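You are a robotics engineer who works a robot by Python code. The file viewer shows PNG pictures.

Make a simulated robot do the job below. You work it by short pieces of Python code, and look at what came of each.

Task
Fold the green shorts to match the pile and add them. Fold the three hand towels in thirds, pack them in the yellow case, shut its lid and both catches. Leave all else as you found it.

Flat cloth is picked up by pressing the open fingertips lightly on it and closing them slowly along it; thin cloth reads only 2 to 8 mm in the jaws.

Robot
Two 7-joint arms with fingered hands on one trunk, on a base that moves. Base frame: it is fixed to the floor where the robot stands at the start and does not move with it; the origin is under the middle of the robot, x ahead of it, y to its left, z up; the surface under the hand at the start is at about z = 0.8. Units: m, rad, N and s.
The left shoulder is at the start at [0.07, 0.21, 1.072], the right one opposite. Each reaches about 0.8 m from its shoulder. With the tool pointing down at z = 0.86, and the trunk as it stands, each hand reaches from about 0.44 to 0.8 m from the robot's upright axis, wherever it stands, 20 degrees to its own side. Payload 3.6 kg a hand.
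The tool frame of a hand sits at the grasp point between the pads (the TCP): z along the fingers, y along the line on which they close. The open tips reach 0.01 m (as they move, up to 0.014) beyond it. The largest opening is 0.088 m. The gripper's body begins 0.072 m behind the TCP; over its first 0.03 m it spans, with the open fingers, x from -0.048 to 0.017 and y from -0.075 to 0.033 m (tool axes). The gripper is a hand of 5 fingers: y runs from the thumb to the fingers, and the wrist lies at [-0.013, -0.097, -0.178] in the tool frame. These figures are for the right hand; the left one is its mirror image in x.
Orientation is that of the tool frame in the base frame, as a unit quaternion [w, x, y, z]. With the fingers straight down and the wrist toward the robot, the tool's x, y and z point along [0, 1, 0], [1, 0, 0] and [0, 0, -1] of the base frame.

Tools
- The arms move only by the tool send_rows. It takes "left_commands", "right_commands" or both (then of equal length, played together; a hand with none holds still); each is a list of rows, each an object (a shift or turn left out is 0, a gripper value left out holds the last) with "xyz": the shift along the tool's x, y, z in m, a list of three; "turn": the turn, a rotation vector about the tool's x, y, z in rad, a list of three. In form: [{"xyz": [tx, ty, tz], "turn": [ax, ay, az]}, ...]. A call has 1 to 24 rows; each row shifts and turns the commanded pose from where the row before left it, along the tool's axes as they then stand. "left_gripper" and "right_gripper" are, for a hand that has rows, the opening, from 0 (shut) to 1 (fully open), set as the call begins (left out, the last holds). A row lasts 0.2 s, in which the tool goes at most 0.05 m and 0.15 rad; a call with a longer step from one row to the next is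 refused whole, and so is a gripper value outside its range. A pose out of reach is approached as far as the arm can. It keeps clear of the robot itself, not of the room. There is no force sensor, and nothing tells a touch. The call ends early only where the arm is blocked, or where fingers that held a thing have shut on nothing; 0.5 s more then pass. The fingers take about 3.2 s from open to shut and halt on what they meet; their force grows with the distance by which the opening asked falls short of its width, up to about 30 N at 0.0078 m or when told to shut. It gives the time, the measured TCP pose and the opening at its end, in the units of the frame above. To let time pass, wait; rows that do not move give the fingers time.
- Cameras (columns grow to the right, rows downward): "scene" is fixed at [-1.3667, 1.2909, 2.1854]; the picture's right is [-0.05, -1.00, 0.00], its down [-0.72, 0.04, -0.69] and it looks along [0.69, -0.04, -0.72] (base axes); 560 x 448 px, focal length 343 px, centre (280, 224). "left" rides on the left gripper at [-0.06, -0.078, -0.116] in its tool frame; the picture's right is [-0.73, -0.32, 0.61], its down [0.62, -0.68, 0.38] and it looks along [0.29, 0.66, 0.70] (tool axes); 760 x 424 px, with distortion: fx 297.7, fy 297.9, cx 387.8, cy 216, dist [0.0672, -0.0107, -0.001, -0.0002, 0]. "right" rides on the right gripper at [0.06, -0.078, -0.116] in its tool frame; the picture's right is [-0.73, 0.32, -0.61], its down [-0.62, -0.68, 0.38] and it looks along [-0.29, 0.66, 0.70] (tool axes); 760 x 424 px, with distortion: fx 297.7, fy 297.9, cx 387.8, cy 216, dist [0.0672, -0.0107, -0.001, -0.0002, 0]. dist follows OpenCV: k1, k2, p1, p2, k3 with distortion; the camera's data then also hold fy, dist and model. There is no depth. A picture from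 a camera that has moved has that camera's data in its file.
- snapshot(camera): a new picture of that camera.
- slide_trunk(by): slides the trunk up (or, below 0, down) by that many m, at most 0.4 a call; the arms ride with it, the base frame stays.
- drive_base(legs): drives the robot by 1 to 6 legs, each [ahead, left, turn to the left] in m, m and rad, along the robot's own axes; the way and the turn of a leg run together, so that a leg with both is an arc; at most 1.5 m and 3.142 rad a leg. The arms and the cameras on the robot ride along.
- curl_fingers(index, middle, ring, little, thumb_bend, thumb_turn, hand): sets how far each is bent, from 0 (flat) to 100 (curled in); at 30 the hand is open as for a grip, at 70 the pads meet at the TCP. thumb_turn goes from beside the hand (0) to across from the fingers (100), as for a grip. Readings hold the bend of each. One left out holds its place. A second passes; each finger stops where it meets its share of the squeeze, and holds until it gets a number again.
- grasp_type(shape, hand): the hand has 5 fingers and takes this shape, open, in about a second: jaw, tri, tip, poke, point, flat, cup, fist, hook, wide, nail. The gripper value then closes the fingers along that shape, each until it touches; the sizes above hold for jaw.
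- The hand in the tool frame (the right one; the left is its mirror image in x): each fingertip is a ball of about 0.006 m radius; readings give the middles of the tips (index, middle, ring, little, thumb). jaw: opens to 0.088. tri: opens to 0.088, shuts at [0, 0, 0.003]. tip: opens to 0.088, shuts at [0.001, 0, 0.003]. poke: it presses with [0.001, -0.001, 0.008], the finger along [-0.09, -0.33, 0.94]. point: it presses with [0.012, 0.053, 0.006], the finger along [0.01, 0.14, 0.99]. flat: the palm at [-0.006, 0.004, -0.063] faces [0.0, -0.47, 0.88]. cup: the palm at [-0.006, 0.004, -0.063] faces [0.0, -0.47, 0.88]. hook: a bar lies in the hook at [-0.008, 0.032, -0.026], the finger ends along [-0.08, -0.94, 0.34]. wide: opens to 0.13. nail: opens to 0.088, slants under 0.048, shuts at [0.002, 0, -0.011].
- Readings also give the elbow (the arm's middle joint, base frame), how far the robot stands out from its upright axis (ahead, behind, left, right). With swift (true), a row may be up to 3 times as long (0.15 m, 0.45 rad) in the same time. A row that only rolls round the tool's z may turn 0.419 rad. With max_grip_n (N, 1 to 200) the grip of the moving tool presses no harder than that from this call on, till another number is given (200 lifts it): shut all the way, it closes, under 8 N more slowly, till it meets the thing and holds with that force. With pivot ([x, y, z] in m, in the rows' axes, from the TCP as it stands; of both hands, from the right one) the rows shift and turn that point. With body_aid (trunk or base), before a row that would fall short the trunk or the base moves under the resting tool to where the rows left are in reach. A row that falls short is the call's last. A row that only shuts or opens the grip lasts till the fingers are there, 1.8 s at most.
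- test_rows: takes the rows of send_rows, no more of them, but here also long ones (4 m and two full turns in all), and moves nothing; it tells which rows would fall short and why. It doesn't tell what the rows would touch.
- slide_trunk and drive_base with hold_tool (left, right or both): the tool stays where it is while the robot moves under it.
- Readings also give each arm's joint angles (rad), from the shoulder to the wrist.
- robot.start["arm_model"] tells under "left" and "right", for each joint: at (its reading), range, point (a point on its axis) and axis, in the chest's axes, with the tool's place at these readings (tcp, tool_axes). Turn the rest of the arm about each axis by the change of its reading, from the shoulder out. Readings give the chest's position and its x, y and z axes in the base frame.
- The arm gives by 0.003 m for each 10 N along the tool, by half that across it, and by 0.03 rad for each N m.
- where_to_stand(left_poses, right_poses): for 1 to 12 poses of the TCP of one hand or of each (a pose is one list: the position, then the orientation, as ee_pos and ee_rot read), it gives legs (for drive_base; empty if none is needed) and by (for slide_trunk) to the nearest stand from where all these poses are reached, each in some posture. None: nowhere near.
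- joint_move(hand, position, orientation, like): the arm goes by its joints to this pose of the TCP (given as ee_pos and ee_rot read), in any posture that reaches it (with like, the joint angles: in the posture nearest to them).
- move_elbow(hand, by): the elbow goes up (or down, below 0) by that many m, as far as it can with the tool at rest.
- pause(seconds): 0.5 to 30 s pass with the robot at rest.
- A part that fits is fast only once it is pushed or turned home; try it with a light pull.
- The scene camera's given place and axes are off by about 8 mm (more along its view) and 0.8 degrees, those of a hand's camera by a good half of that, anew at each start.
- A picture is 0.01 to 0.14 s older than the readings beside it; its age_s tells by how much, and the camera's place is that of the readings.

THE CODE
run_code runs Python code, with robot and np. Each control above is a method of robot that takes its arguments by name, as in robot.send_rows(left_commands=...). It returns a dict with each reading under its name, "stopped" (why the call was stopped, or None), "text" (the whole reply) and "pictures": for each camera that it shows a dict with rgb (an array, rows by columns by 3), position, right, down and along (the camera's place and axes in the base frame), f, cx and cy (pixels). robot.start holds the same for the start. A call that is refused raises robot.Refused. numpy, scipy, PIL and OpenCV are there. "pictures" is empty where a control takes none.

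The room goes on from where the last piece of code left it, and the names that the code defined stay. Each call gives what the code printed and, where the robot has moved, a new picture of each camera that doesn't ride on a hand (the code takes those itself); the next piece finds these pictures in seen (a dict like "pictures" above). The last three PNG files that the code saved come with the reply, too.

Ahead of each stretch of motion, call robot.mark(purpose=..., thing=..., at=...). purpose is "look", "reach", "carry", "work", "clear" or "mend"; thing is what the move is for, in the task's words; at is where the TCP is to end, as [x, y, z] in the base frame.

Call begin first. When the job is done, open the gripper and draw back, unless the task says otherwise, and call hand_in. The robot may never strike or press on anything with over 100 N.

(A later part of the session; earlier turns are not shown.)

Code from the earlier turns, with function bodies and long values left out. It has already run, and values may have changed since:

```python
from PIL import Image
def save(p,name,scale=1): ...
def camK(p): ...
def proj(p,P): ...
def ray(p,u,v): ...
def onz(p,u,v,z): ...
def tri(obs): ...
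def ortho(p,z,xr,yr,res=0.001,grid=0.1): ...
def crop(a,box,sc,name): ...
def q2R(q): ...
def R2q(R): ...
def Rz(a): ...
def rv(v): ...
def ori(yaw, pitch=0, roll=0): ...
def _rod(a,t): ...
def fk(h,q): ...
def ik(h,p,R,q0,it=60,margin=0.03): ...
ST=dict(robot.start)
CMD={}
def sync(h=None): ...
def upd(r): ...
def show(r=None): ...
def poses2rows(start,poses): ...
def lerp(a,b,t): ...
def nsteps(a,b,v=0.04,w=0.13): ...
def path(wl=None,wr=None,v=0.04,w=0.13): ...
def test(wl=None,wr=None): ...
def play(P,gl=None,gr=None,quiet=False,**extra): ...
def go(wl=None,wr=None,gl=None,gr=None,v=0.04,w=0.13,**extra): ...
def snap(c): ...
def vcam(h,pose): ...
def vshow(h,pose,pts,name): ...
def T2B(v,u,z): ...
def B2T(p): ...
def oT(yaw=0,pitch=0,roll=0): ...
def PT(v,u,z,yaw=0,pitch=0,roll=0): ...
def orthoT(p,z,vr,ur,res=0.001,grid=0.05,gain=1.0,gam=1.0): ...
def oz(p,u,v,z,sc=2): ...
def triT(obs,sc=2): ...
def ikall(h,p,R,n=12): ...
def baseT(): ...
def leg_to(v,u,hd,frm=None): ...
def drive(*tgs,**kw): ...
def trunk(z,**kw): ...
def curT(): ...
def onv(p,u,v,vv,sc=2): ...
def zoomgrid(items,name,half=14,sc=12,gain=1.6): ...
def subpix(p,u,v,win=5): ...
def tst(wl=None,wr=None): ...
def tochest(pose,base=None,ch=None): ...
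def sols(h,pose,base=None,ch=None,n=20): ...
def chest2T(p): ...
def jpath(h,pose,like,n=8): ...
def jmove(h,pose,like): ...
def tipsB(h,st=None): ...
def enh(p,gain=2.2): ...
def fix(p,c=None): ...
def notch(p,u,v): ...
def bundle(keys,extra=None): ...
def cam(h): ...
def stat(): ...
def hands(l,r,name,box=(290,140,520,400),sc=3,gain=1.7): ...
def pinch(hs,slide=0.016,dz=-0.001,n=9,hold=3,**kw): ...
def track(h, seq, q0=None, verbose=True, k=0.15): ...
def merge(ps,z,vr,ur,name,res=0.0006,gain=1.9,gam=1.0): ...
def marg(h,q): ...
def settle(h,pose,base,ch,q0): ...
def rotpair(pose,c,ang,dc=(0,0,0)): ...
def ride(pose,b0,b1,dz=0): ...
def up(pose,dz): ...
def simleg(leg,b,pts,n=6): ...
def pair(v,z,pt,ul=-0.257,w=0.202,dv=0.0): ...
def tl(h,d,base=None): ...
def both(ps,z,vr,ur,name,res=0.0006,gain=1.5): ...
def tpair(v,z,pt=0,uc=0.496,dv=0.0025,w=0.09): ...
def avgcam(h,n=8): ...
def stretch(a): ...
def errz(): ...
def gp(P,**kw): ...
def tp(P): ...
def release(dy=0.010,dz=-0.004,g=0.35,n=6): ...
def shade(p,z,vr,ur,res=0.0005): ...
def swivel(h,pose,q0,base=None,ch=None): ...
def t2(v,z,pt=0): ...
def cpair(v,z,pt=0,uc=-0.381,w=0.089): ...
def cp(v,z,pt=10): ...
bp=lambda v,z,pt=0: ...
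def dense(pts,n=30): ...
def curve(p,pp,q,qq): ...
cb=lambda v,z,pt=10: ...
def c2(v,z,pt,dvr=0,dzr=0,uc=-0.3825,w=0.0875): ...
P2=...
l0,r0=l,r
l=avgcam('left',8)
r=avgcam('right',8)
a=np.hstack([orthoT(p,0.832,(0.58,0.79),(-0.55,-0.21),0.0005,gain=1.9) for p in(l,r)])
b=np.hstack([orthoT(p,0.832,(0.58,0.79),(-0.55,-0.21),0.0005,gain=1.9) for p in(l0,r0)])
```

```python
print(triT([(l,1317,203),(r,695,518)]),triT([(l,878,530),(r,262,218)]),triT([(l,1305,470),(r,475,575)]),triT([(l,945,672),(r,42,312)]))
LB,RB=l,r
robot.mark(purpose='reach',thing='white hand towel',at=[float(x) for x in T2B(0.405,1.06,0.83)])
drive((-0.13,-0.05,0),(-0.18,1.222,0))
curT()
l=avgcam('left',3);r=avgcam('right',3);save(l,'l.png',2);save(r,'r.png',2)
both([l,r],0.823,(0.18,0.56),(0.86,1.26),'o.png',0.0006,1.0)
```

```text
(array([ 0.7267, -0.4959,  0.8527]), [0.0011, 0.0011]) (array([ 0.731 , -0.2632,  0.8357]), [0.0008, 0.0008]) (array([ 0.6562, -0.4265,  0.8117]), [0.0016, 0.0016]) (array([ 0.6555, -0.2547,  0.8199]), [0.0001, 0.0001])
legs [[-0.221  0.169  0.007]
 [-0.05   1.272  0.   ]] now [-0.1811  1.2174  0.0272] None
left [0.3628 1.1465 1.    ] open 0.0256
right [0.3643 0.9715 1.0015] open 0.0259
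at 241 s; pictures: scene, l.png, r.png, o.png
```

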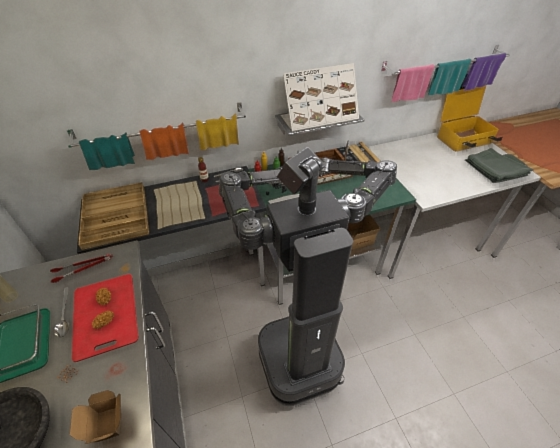

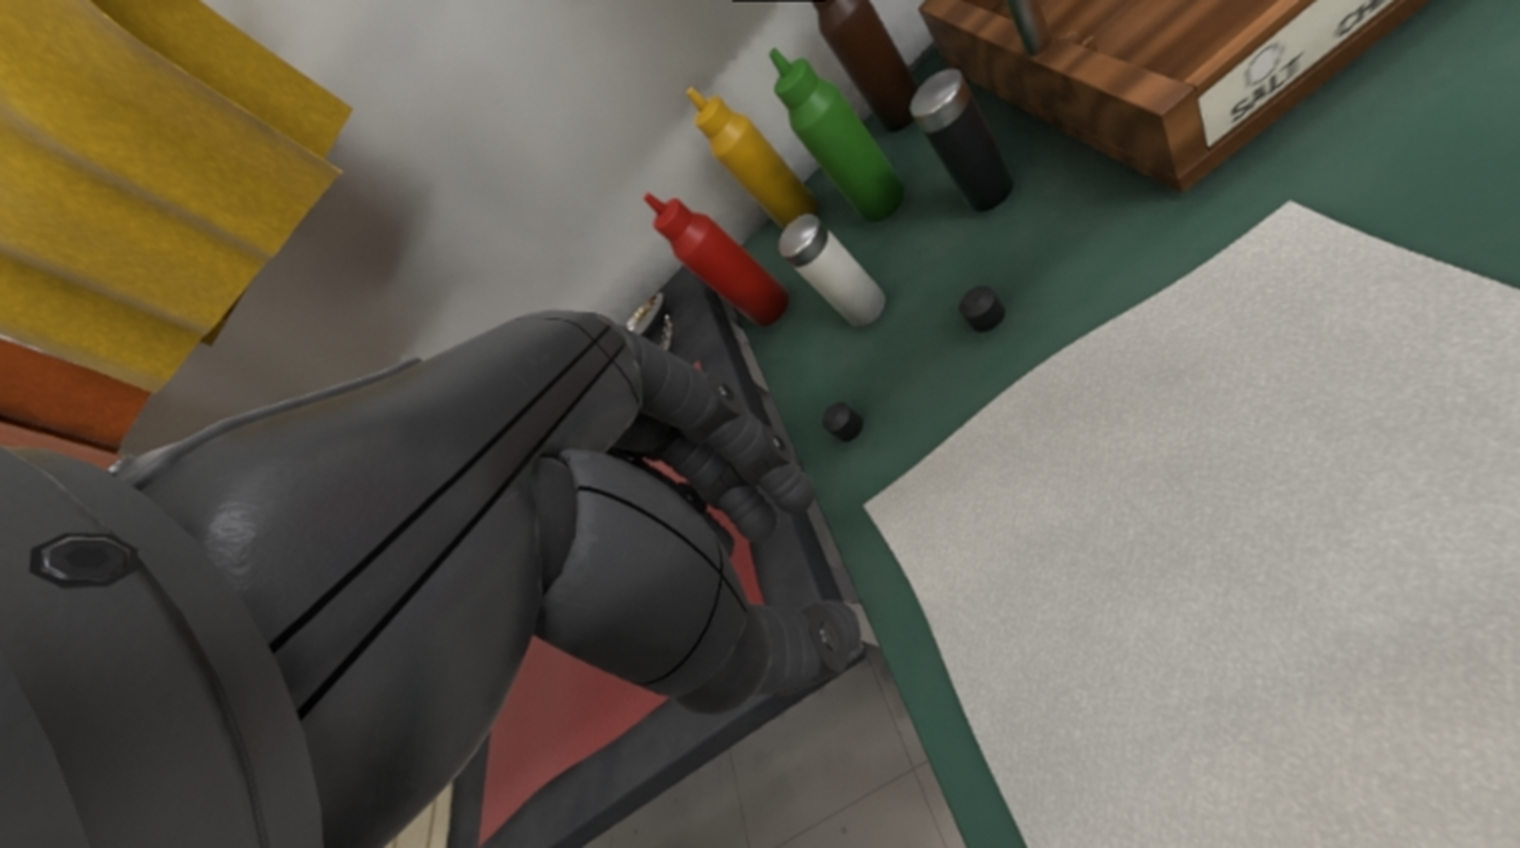

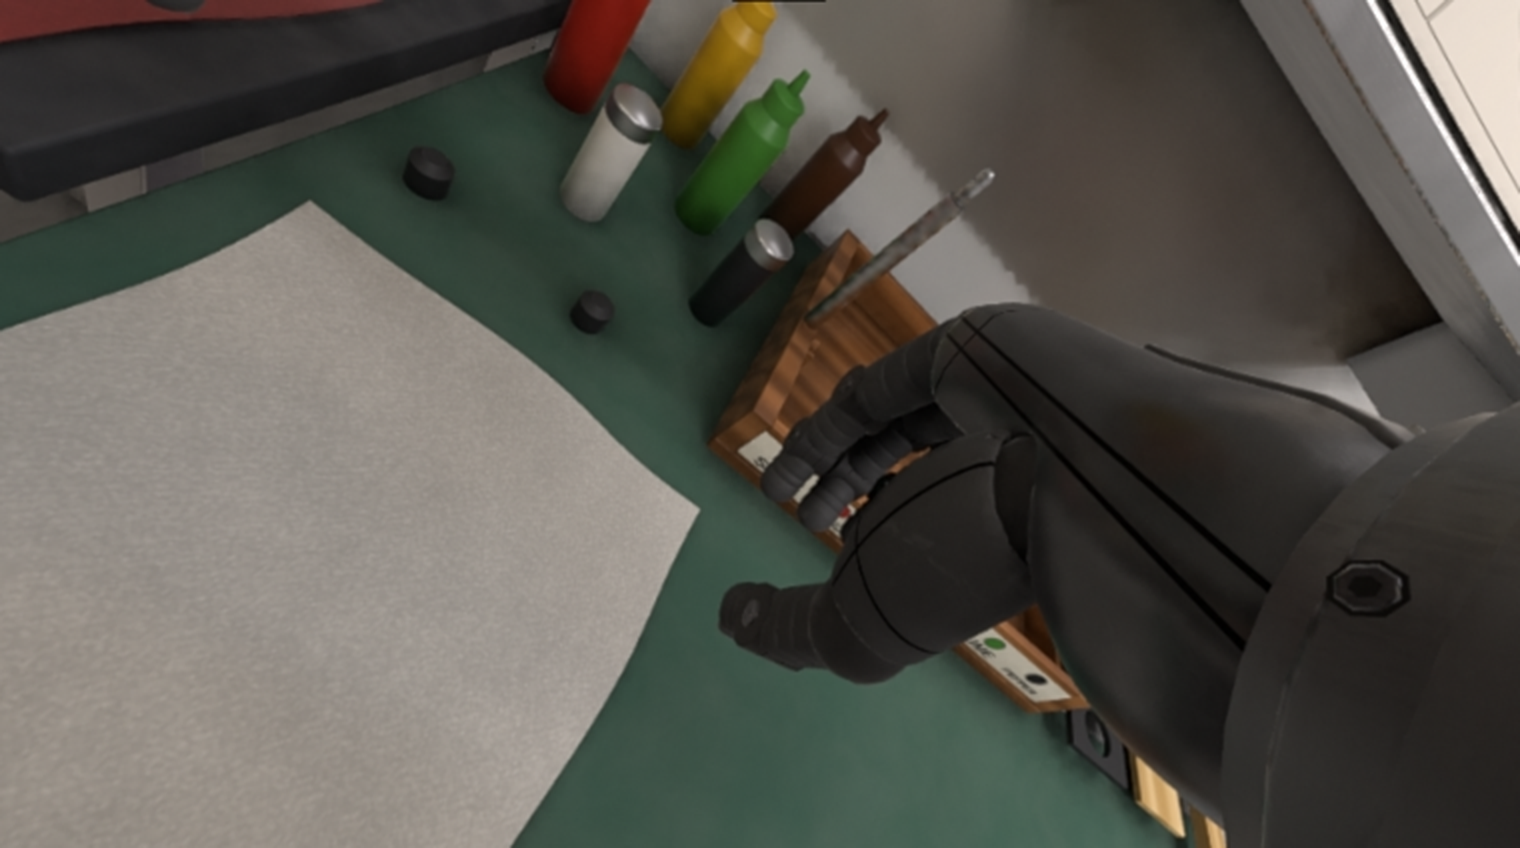

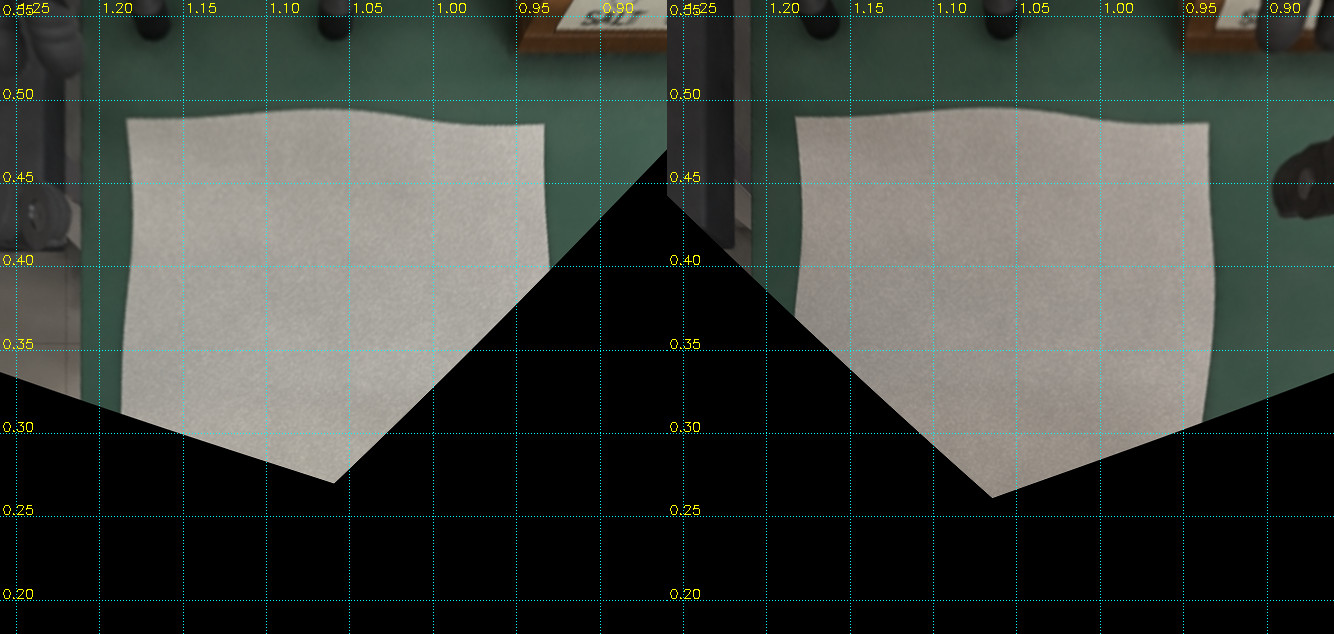

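```python
wp=lambda v,z,pt=0:tpair(v,z,pt,uc=1.056,dv=0.002,w=0.089)
P=[wp(0.40,0.90),wp(0.406,0.85),wp(0.406,0.8283)]
t=tp(P);print(t)
robot.mark(purpose='reach',thing='white hand towel',at=[float(x) for x in T2B(0.406,1.056,0.828)])
gp(P,gl=0.82,gr=0.82,v=[0.03,0.02,0.011])
stat()
l=cam('left');r=cam('right');hands(l,r,'h.png',box=(290,140,520,400),sc=3,gain=1.1)
```

```text
every row is in reach
left [0.4074 1.1436 0.83  ] err [-0.0006 -0.0014  0.0017] rot [-0.006 -0.001 -0.   ] op 0.0739 tips [[-0.0047, 0.0417, 0.0037], [0.0103, 0.042, 0.0039], [0.0003, -0.0428, 0.003]]
right [0.4035 0.9656 0.8296] err [-0.0005 -0.0014  0.0013] rot [-0.004 -0.002  0.004] op 0.0733 tips [[0.005, 0.0425, 0.0037], [-0.0093, 0.0419, 0.0032], [-0.0002, -0.0431, 0.0028]]
at 243 s; pictures: scene, h.png
```

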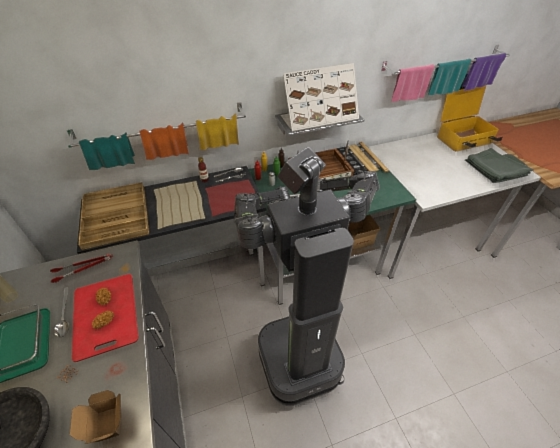

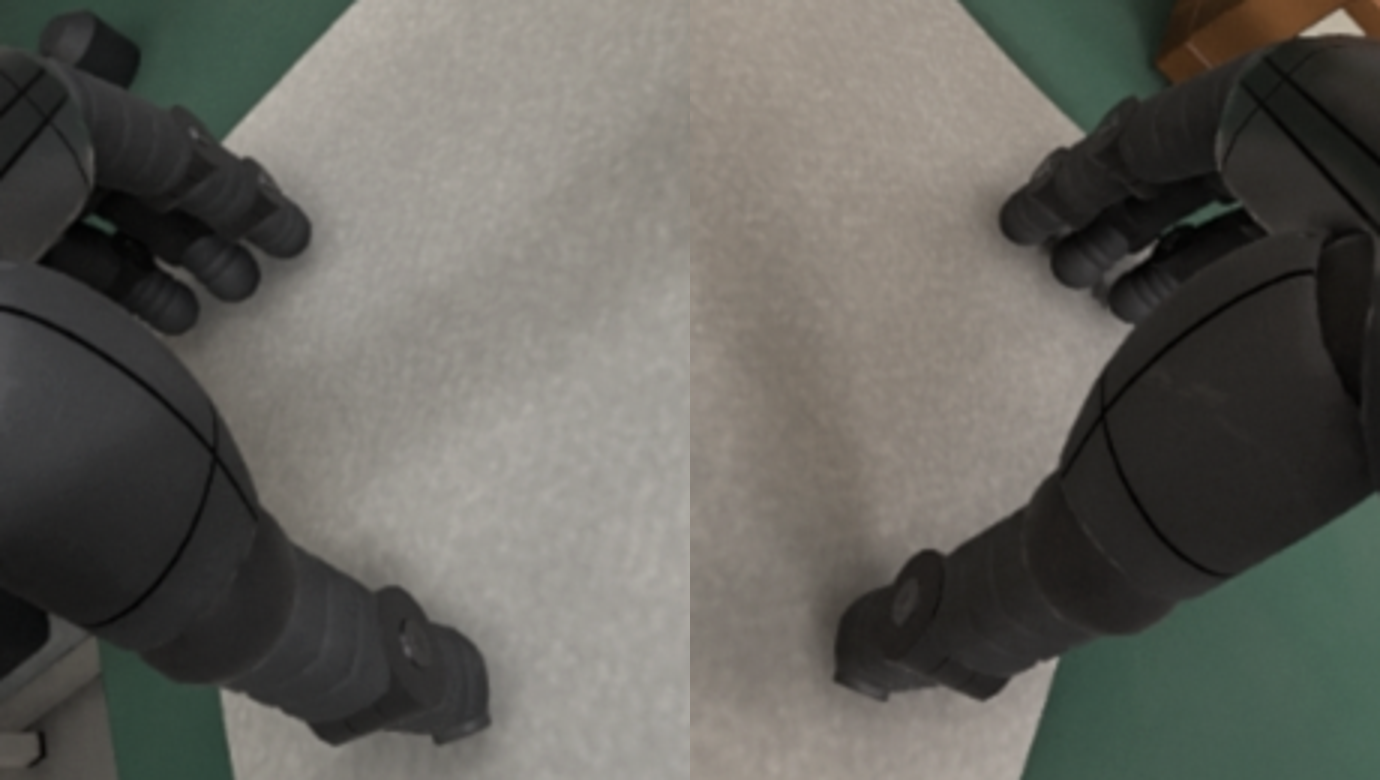

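```python
robot.mark(purpose='work',thing='white hand towel',at=[float(x) for x in T2B(0.406,1.056,0.828)])
play({h:[CMD[h]]*7 for h in('left','right')},0.3,0.3,quiet=True,max_grip_n=10)
stat()
l=avgcam('left',3);r=avgcam('right',3);save(l,'l.png',2);save(r,'r.png',2)
both([l,r],0.823,(0.30,0.56),(0.88,1.23),'o.png',0.0005,1.0)
```

```text
t 245.4 stopped stopped in row 3 (right hand): the held thing left the tool; the commanded pose is now the measured one base [-0.4997, 1.1244, 0.271] chest [-0.4978, 1.1231, 1.2382]
  left [0.088  1.2114 0.8303] err [ 0.0008 -0.001   0.002 ] rot 0.003 open 0.0269 q [1.213, -0.035, -1.827, 1.019, 0.667, -1.005, 1.473] elb [-0.207, 1.384, 1.124]
  right [0.1306 1.0395 0.8304] err [-0.0003 -0.0003  0.0021] rot 0.005 open 0.0266 q [1.223, 0.824, -1.803, 1.497, 0.642, -0.709, 1.227] elb [-0.117, 0.799, 1.154]
time: 245.4
left_ee_pos: [0.088, 1.2114, 0.8303]
left_ee_rot: [0.001, 0.605, 0.796, 0.001]
left_opening: 0.0269
left_shape: jaw
left_bend: [55.0, 57.0, 58.0, 58.0, 58.0, 100.0]
left_fingertips: [[-0.0044, 0.0219, 0.0042], [0.0086, 0.02, 0.0042], [0.0234, 0.0196, 0.0006], [0.036, 0.0209, -0.0099], [0.0003, -0.0209, 0.0034]]
left_joint angles: [1.213, -0.035, -1.827, 1.019, 0.667, -1.005, 1.473]
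left_elbow: [-0.207, 1.384, 1.124]
right_ee_pos: [0.1306, 1.0395, 0.8304]
right_ee_rot: [0.001, 0.607, 0.795, -0.001]
right_opening: 0.0266
right_shape: jaw
right_bend: [56.0, 57.0, 58.0, 58.0, 59.0, 100.0]
right_fingertips: [[0.0055, 0.0211, 0.0044], [-0.0088, 0.0202, 0.004], [-0.0247, 0.0197, 0.0], [-0.0354, 0.0221, -0.0098], [0.0, -0.0193, 0.0034]]
right_joint angles: [1.223, 0.824, -1.803, 1.497, 0.642, -0.709, 1.227]
right_elbow: [-0.117, 0.799, 1.154]
left joints allow a turn about the tool's z of: [0.698, -0.524]
right joints allow a turn about the tool's z of: [1.92, -0.349]
trunk travel left (down, up): [-0.774, 0.166]
robot x, y, heading: [-0.4997, 1.1244, 0.271]
stands out: [0.64, 0.27, 0.27, 0.49]
chest position: [-0.4978, 1.1231, 1.2382]
chest axes: [[0.963, 0.2695, -0.0029], [-0.2695, 0.963, 0.0012], [0.0031, -0.0004, 1.0]]
stopped in row 3 (right hand): the held thing left the tool; the commanded pose is now the measured one
left [0.4085 1.1438 0.8303] err [0. 0. 0.] rot [0. 0. 0.] op 0.0269 tips [[-0.0044, 0.0219, 0.0042], [0.0086, 0.02, 0.0042], [0.0003, -0.0209, 0.0034]]
right [0.4036 0.9668 0.8304] err [0. 0. 0.] rot [0. 0. 0.] op 0.0266 tips [[0.0055, 0.0211, 0.0044], [-0.0088, 0.0202, 0.004], [0.0, -0.0193, 0.0034]]
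at 245 s; pictures: scene, l.png, r.png, o.png
```

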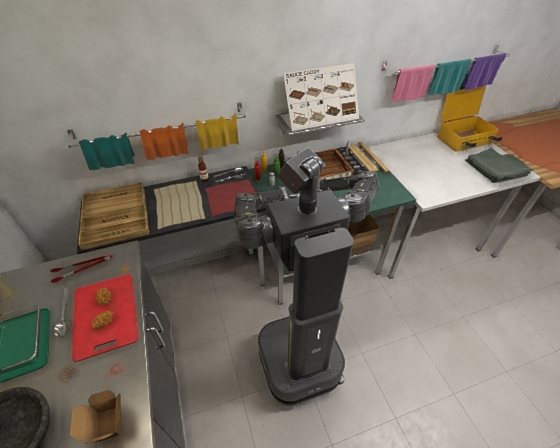

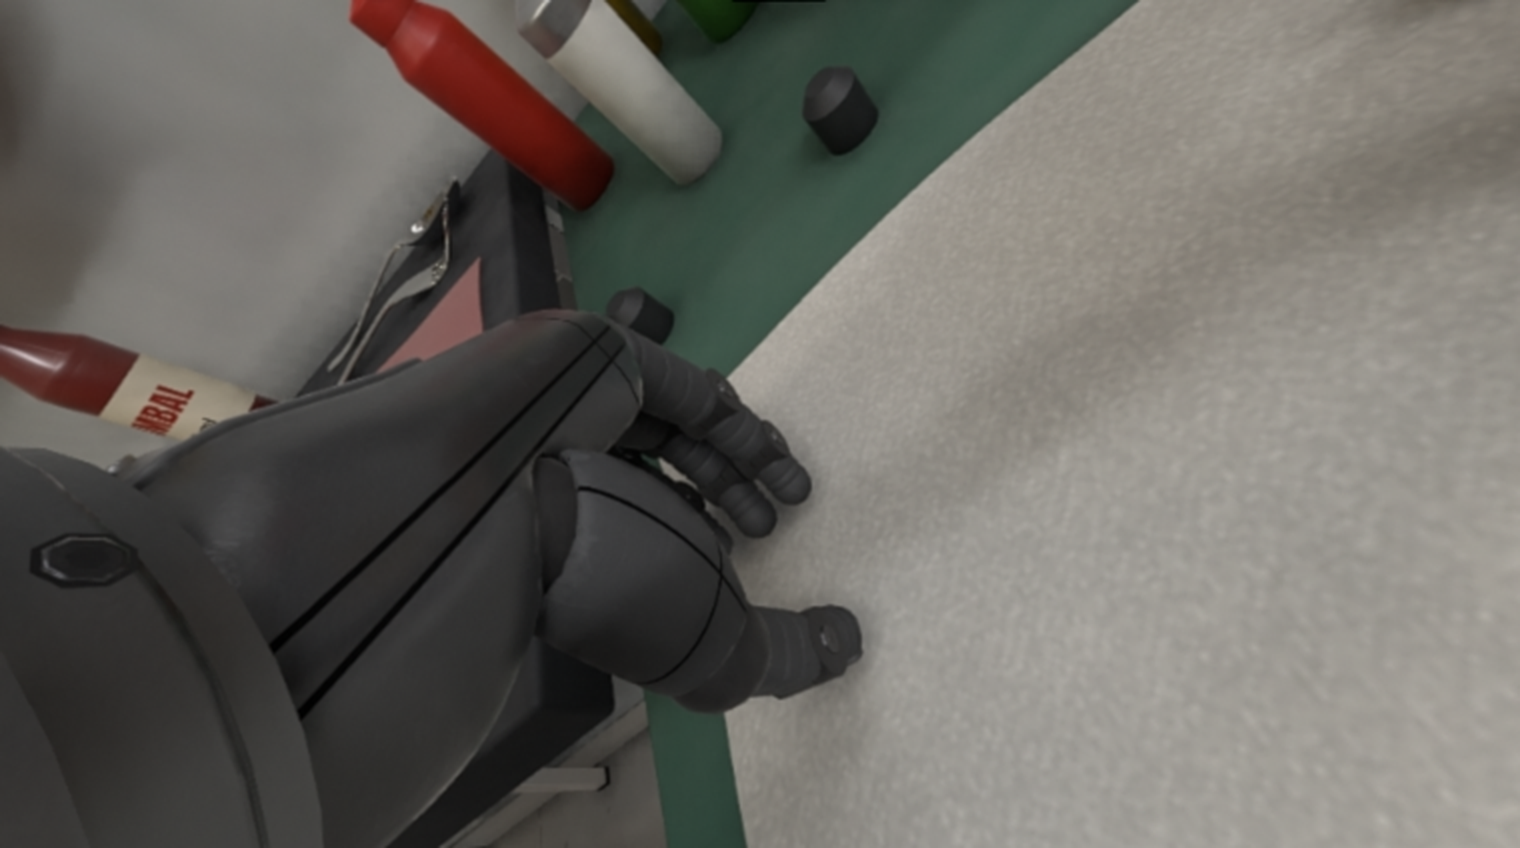

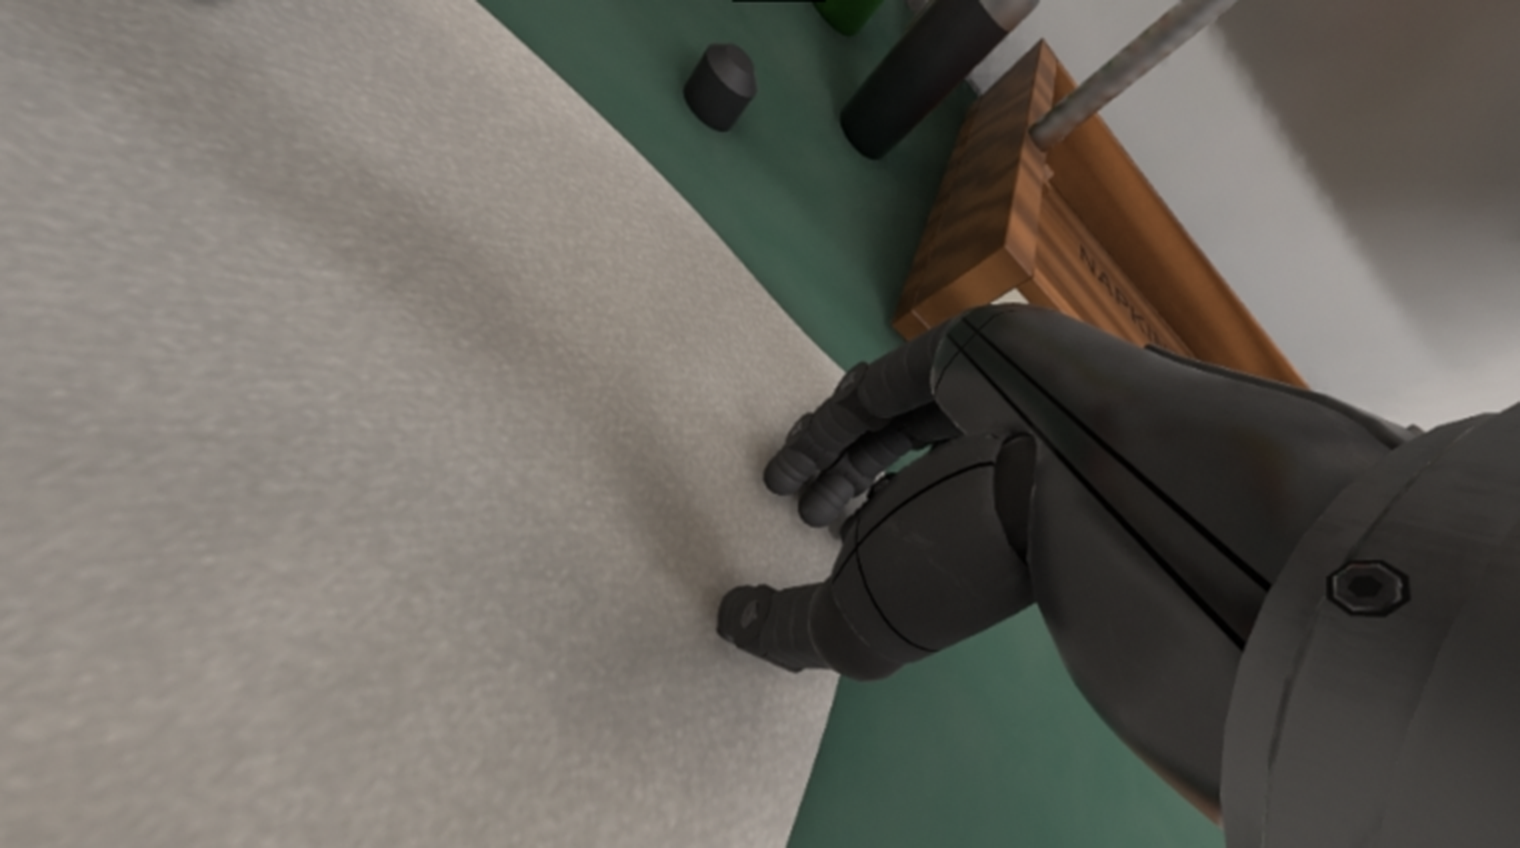

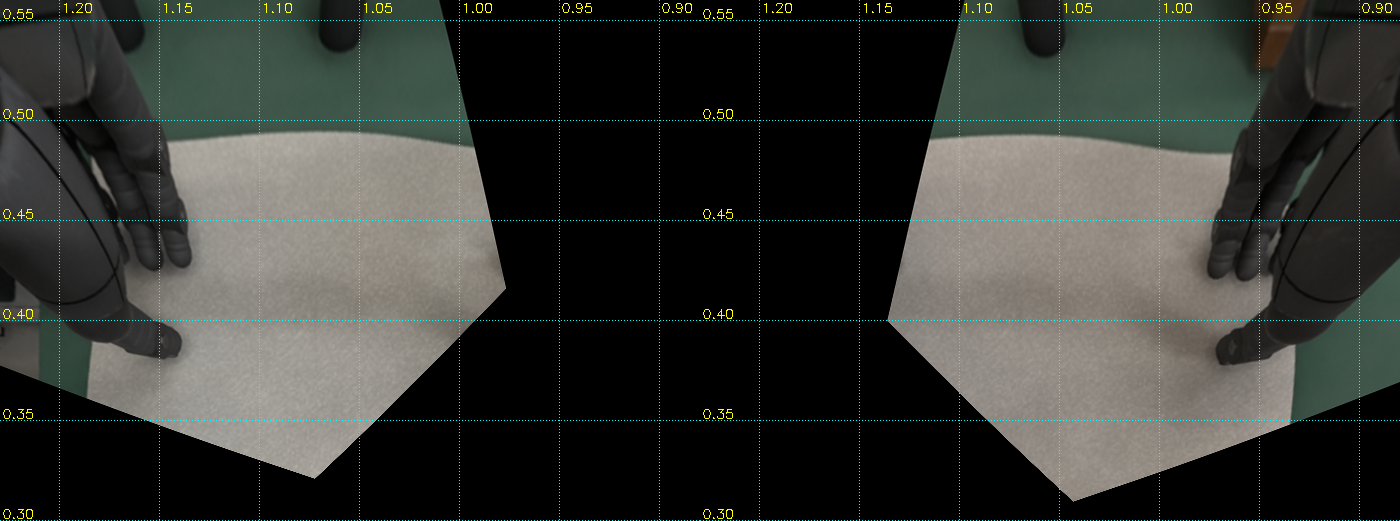

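```python
a,b=tpair(0.406,0.8287,0,uc=1.0555,dv=0.0025,w=0.0885)
P={'left':[a]*9,'right':[b]*9}
play(P,0.0,0.0,quiet=True,max_grip_n=8)
stat()
l=avgcam('left',3);r=avgcam('right',3);save(l,'l.png',2);save(r,'r.png',2)
both([l,r],0.823,(0.30,0.56),(0.88,1.23),'o.png',0.0005,1.0)
```

```text
left [0.4076 1.1436 0.8297] err [-0.0009 -0.0004  0.001 ] rot [-0.001 -0.002 -0.   ] op 0.0 tips [[-0.0034, 0.0033, 0.0041], [0.0091, 0.001, 0.0034], [0.0008, -0.0041, 0.0016]]
right [0.4024 0.9666 0.8298] err [-0.0011 -0.0004  0.0011] rot [ 0.002 -0.001  0.004] op 0.0 tips [[0.0051, 0.0011, 0.0023], [-0.0092, 0.0003, 0.0021], [-0.0008, -0.0049, 0.0022]]
at 248 s; pictures: scene, l.png, r.png, o.png
```

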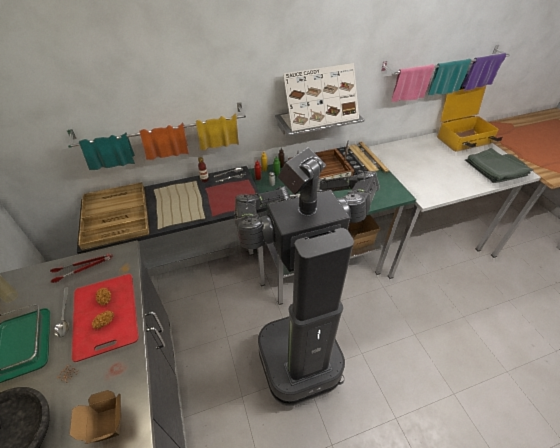

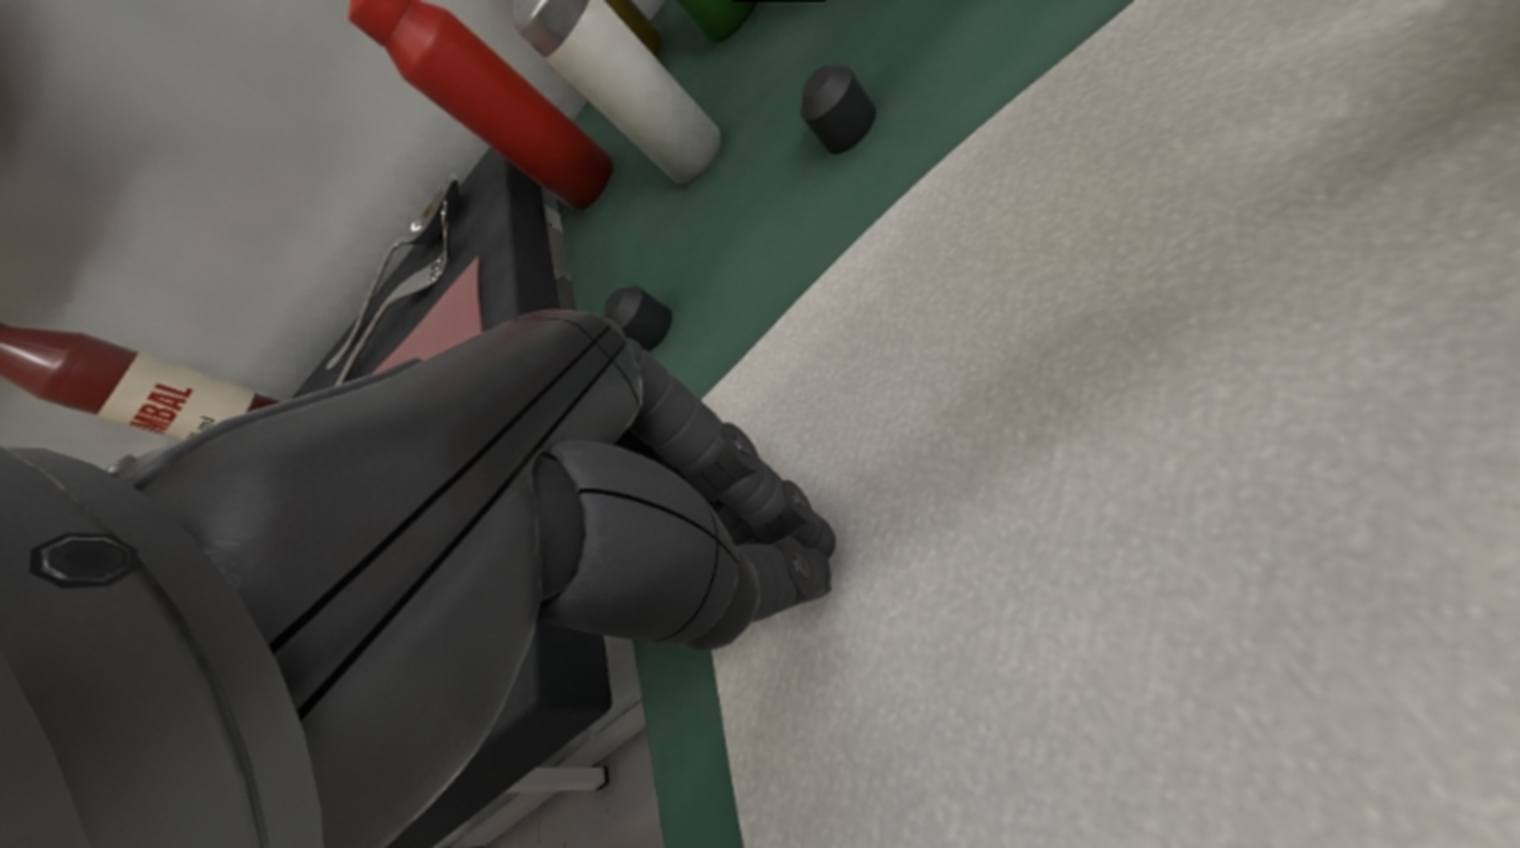

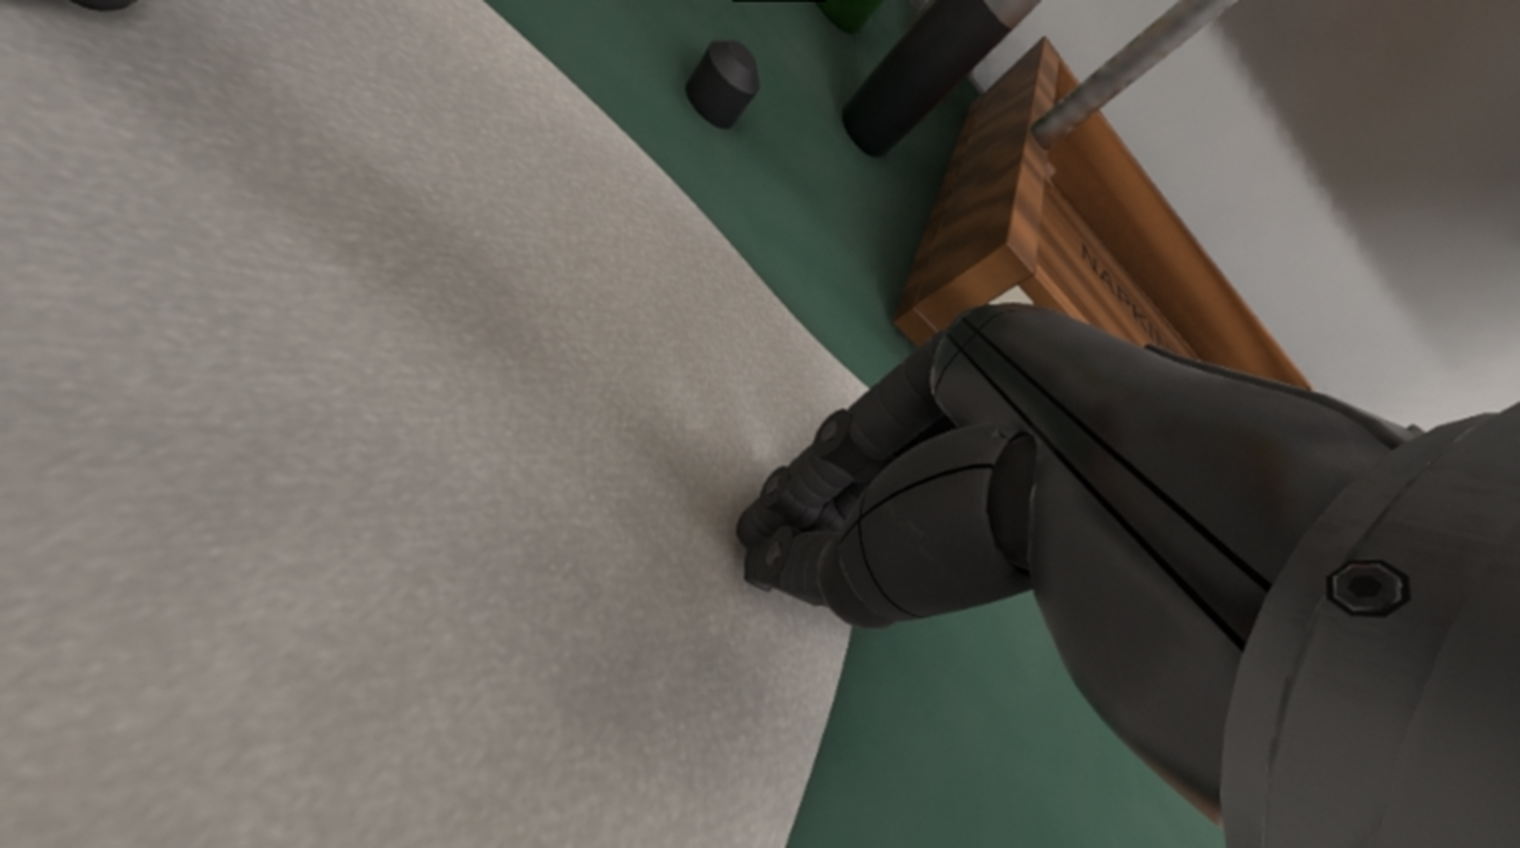

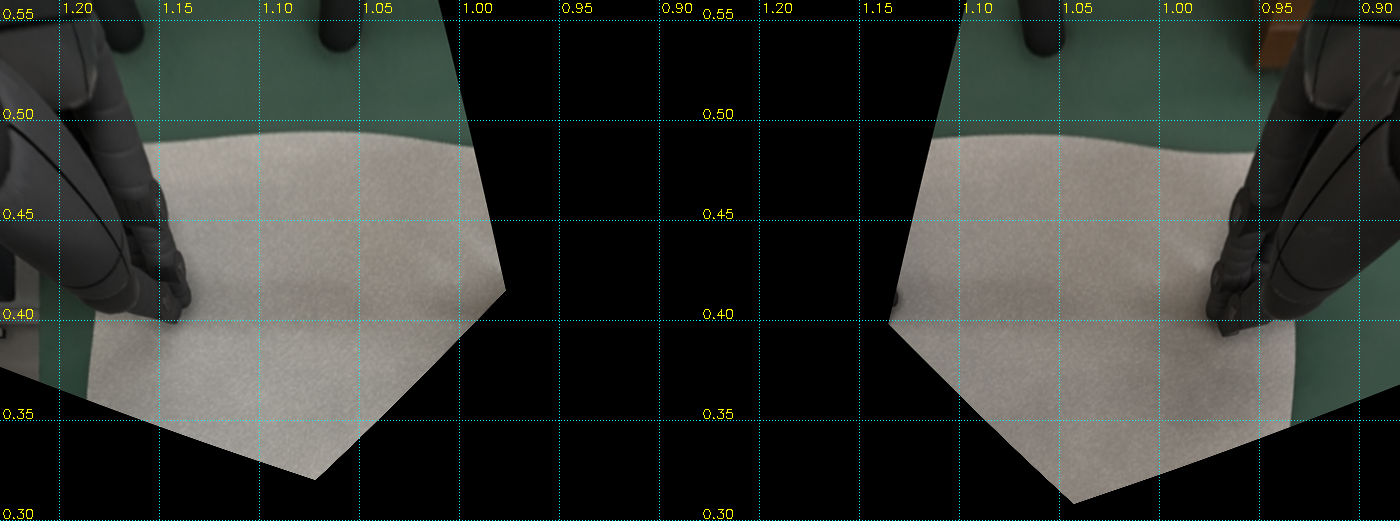

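```python
robot.mark(purpose='mend',thing='white hand towel',at=[float(x) for x in T2B(0.406,1.056,0.826)])
w2=lambda z:tpair(0.4065,z,0,uc=1.056,dv=0.002,w=0.089)
zs=[0.833,0.835,0.835,0.835,0.835,0.835,0.835,0.834,0.832,0.830,0.828,0.826,0.826]
play({'left':[w2(z)[0] for z in zs],'right':[w2(z)[1] for z in zs]},0.65,0.65,quiet=True,max_grip_n=20)
stat();print(ST['left_fingertips'],ST['right_fingertips'])
l=cam('left');r=cam('right');hands(l,r,'h.png',box=(290,140,520,400),sc=3,gain=1.1)
```

```text
left [0.4085 1.145  0.8293] err [ 0.     -0.      0.0033] rot [-0.006 -0.001 -0.   ] op 0.0566 tips [[-0.0045, 0.0354, 0.0029], [0.0088, 0.0349, 0.0029], [0.0, -0.0352, 0.002]]
right [0.4047 0.9664 0.8293] err [ 0.0002 -0.0006  0.0033] rot [-0.004 -0.002  0.004] op 0.057 tips [[0.0055, 0.0341, 0.0027], [-0.0092, 0.0354, 0.0034], [-0.0005, -0.0358, 0.0024]]
[[-0.0045, 0.0354, 0.0029], [0.0088, 0.0349, 0.0029], [0.0233, 0.0329, 0.0005], [0.0364, 0.0364, -0.0109], [0.0, -0.0352, 0.002]] [[0.0055, 0.0341, 0.0027], [-0.0092, 0.0354, 0.0034], [-0.0229, 0.034, 0.0001], [-0.0352, 0.0342, -0.0106], [-0.0005, -0.0358, 0.0024]]
at 251 s; pictures: scene, h.png
```

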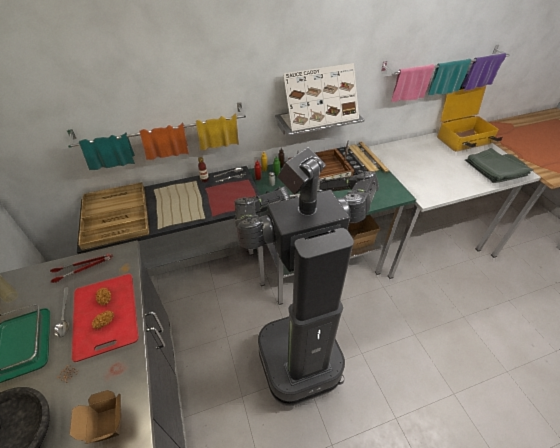

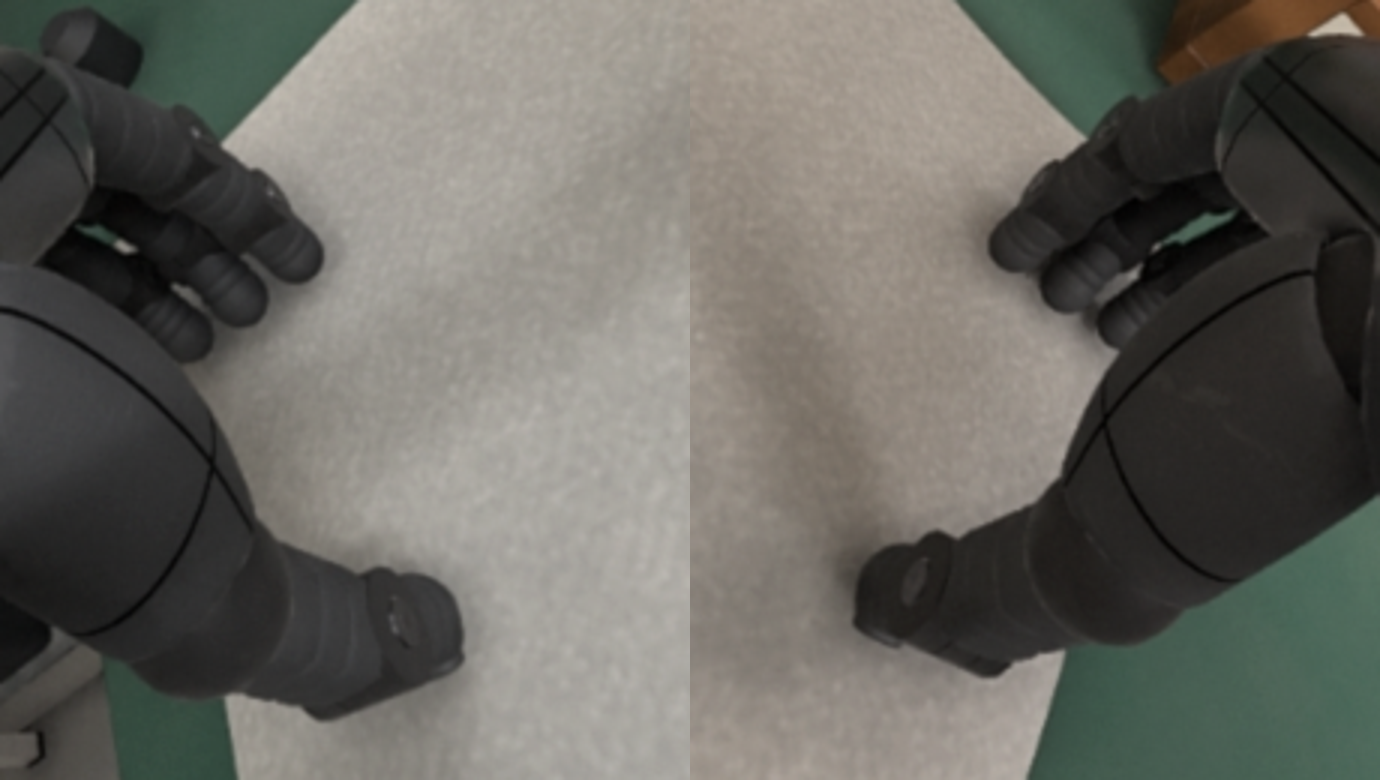

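```python
robot.mark(purpose='work',thing='white hand towel',at=[float(x) for x in T2B(0.406,1.056,0.826)])
r_=robot.send_rows(left_commands=[{}]*5,right_commands=[{}]*5,left_gripper=0.3,right_gripper=0.3);upd(r_);print(r_['stopped'])
stat()
l=avgcam('left',3);r=avgcam('right',3);save(l,'l.png',2);save(r,'r.png',2)
both([l,r],0.823,(0.30,0.56),(0.88,1.23),'o.png',0.0005,1.0)
```

```text
stopped in row 1 (left hand): the held thing left the tool; the commanded pose is now the measured one
left [0.4089 1.1449 0.8303] err [ 0.0004 -0.0001  0.0043] rot [-0.006 -0.001 -0.   ] op 0.0278 tips [[-0.0061, 0.0221, 0.0045], [0.0086, 0.0216, 0.0037], [0.0005, -0.0232, 0.0033]]
right [0.4047 0.9663 0.8304] err [ 0.0002 -0.0007  0.0044] rot [-0.002  0.001  0.007] op 0.0288 tips [[0.0041, 0.0211, 0.0035], [-0.0086, 0.018, 0.0023], [0.0002, -0.0232, 0.0032]]
at 253 s; pictures: scene, l.png, r.png, o.png
```

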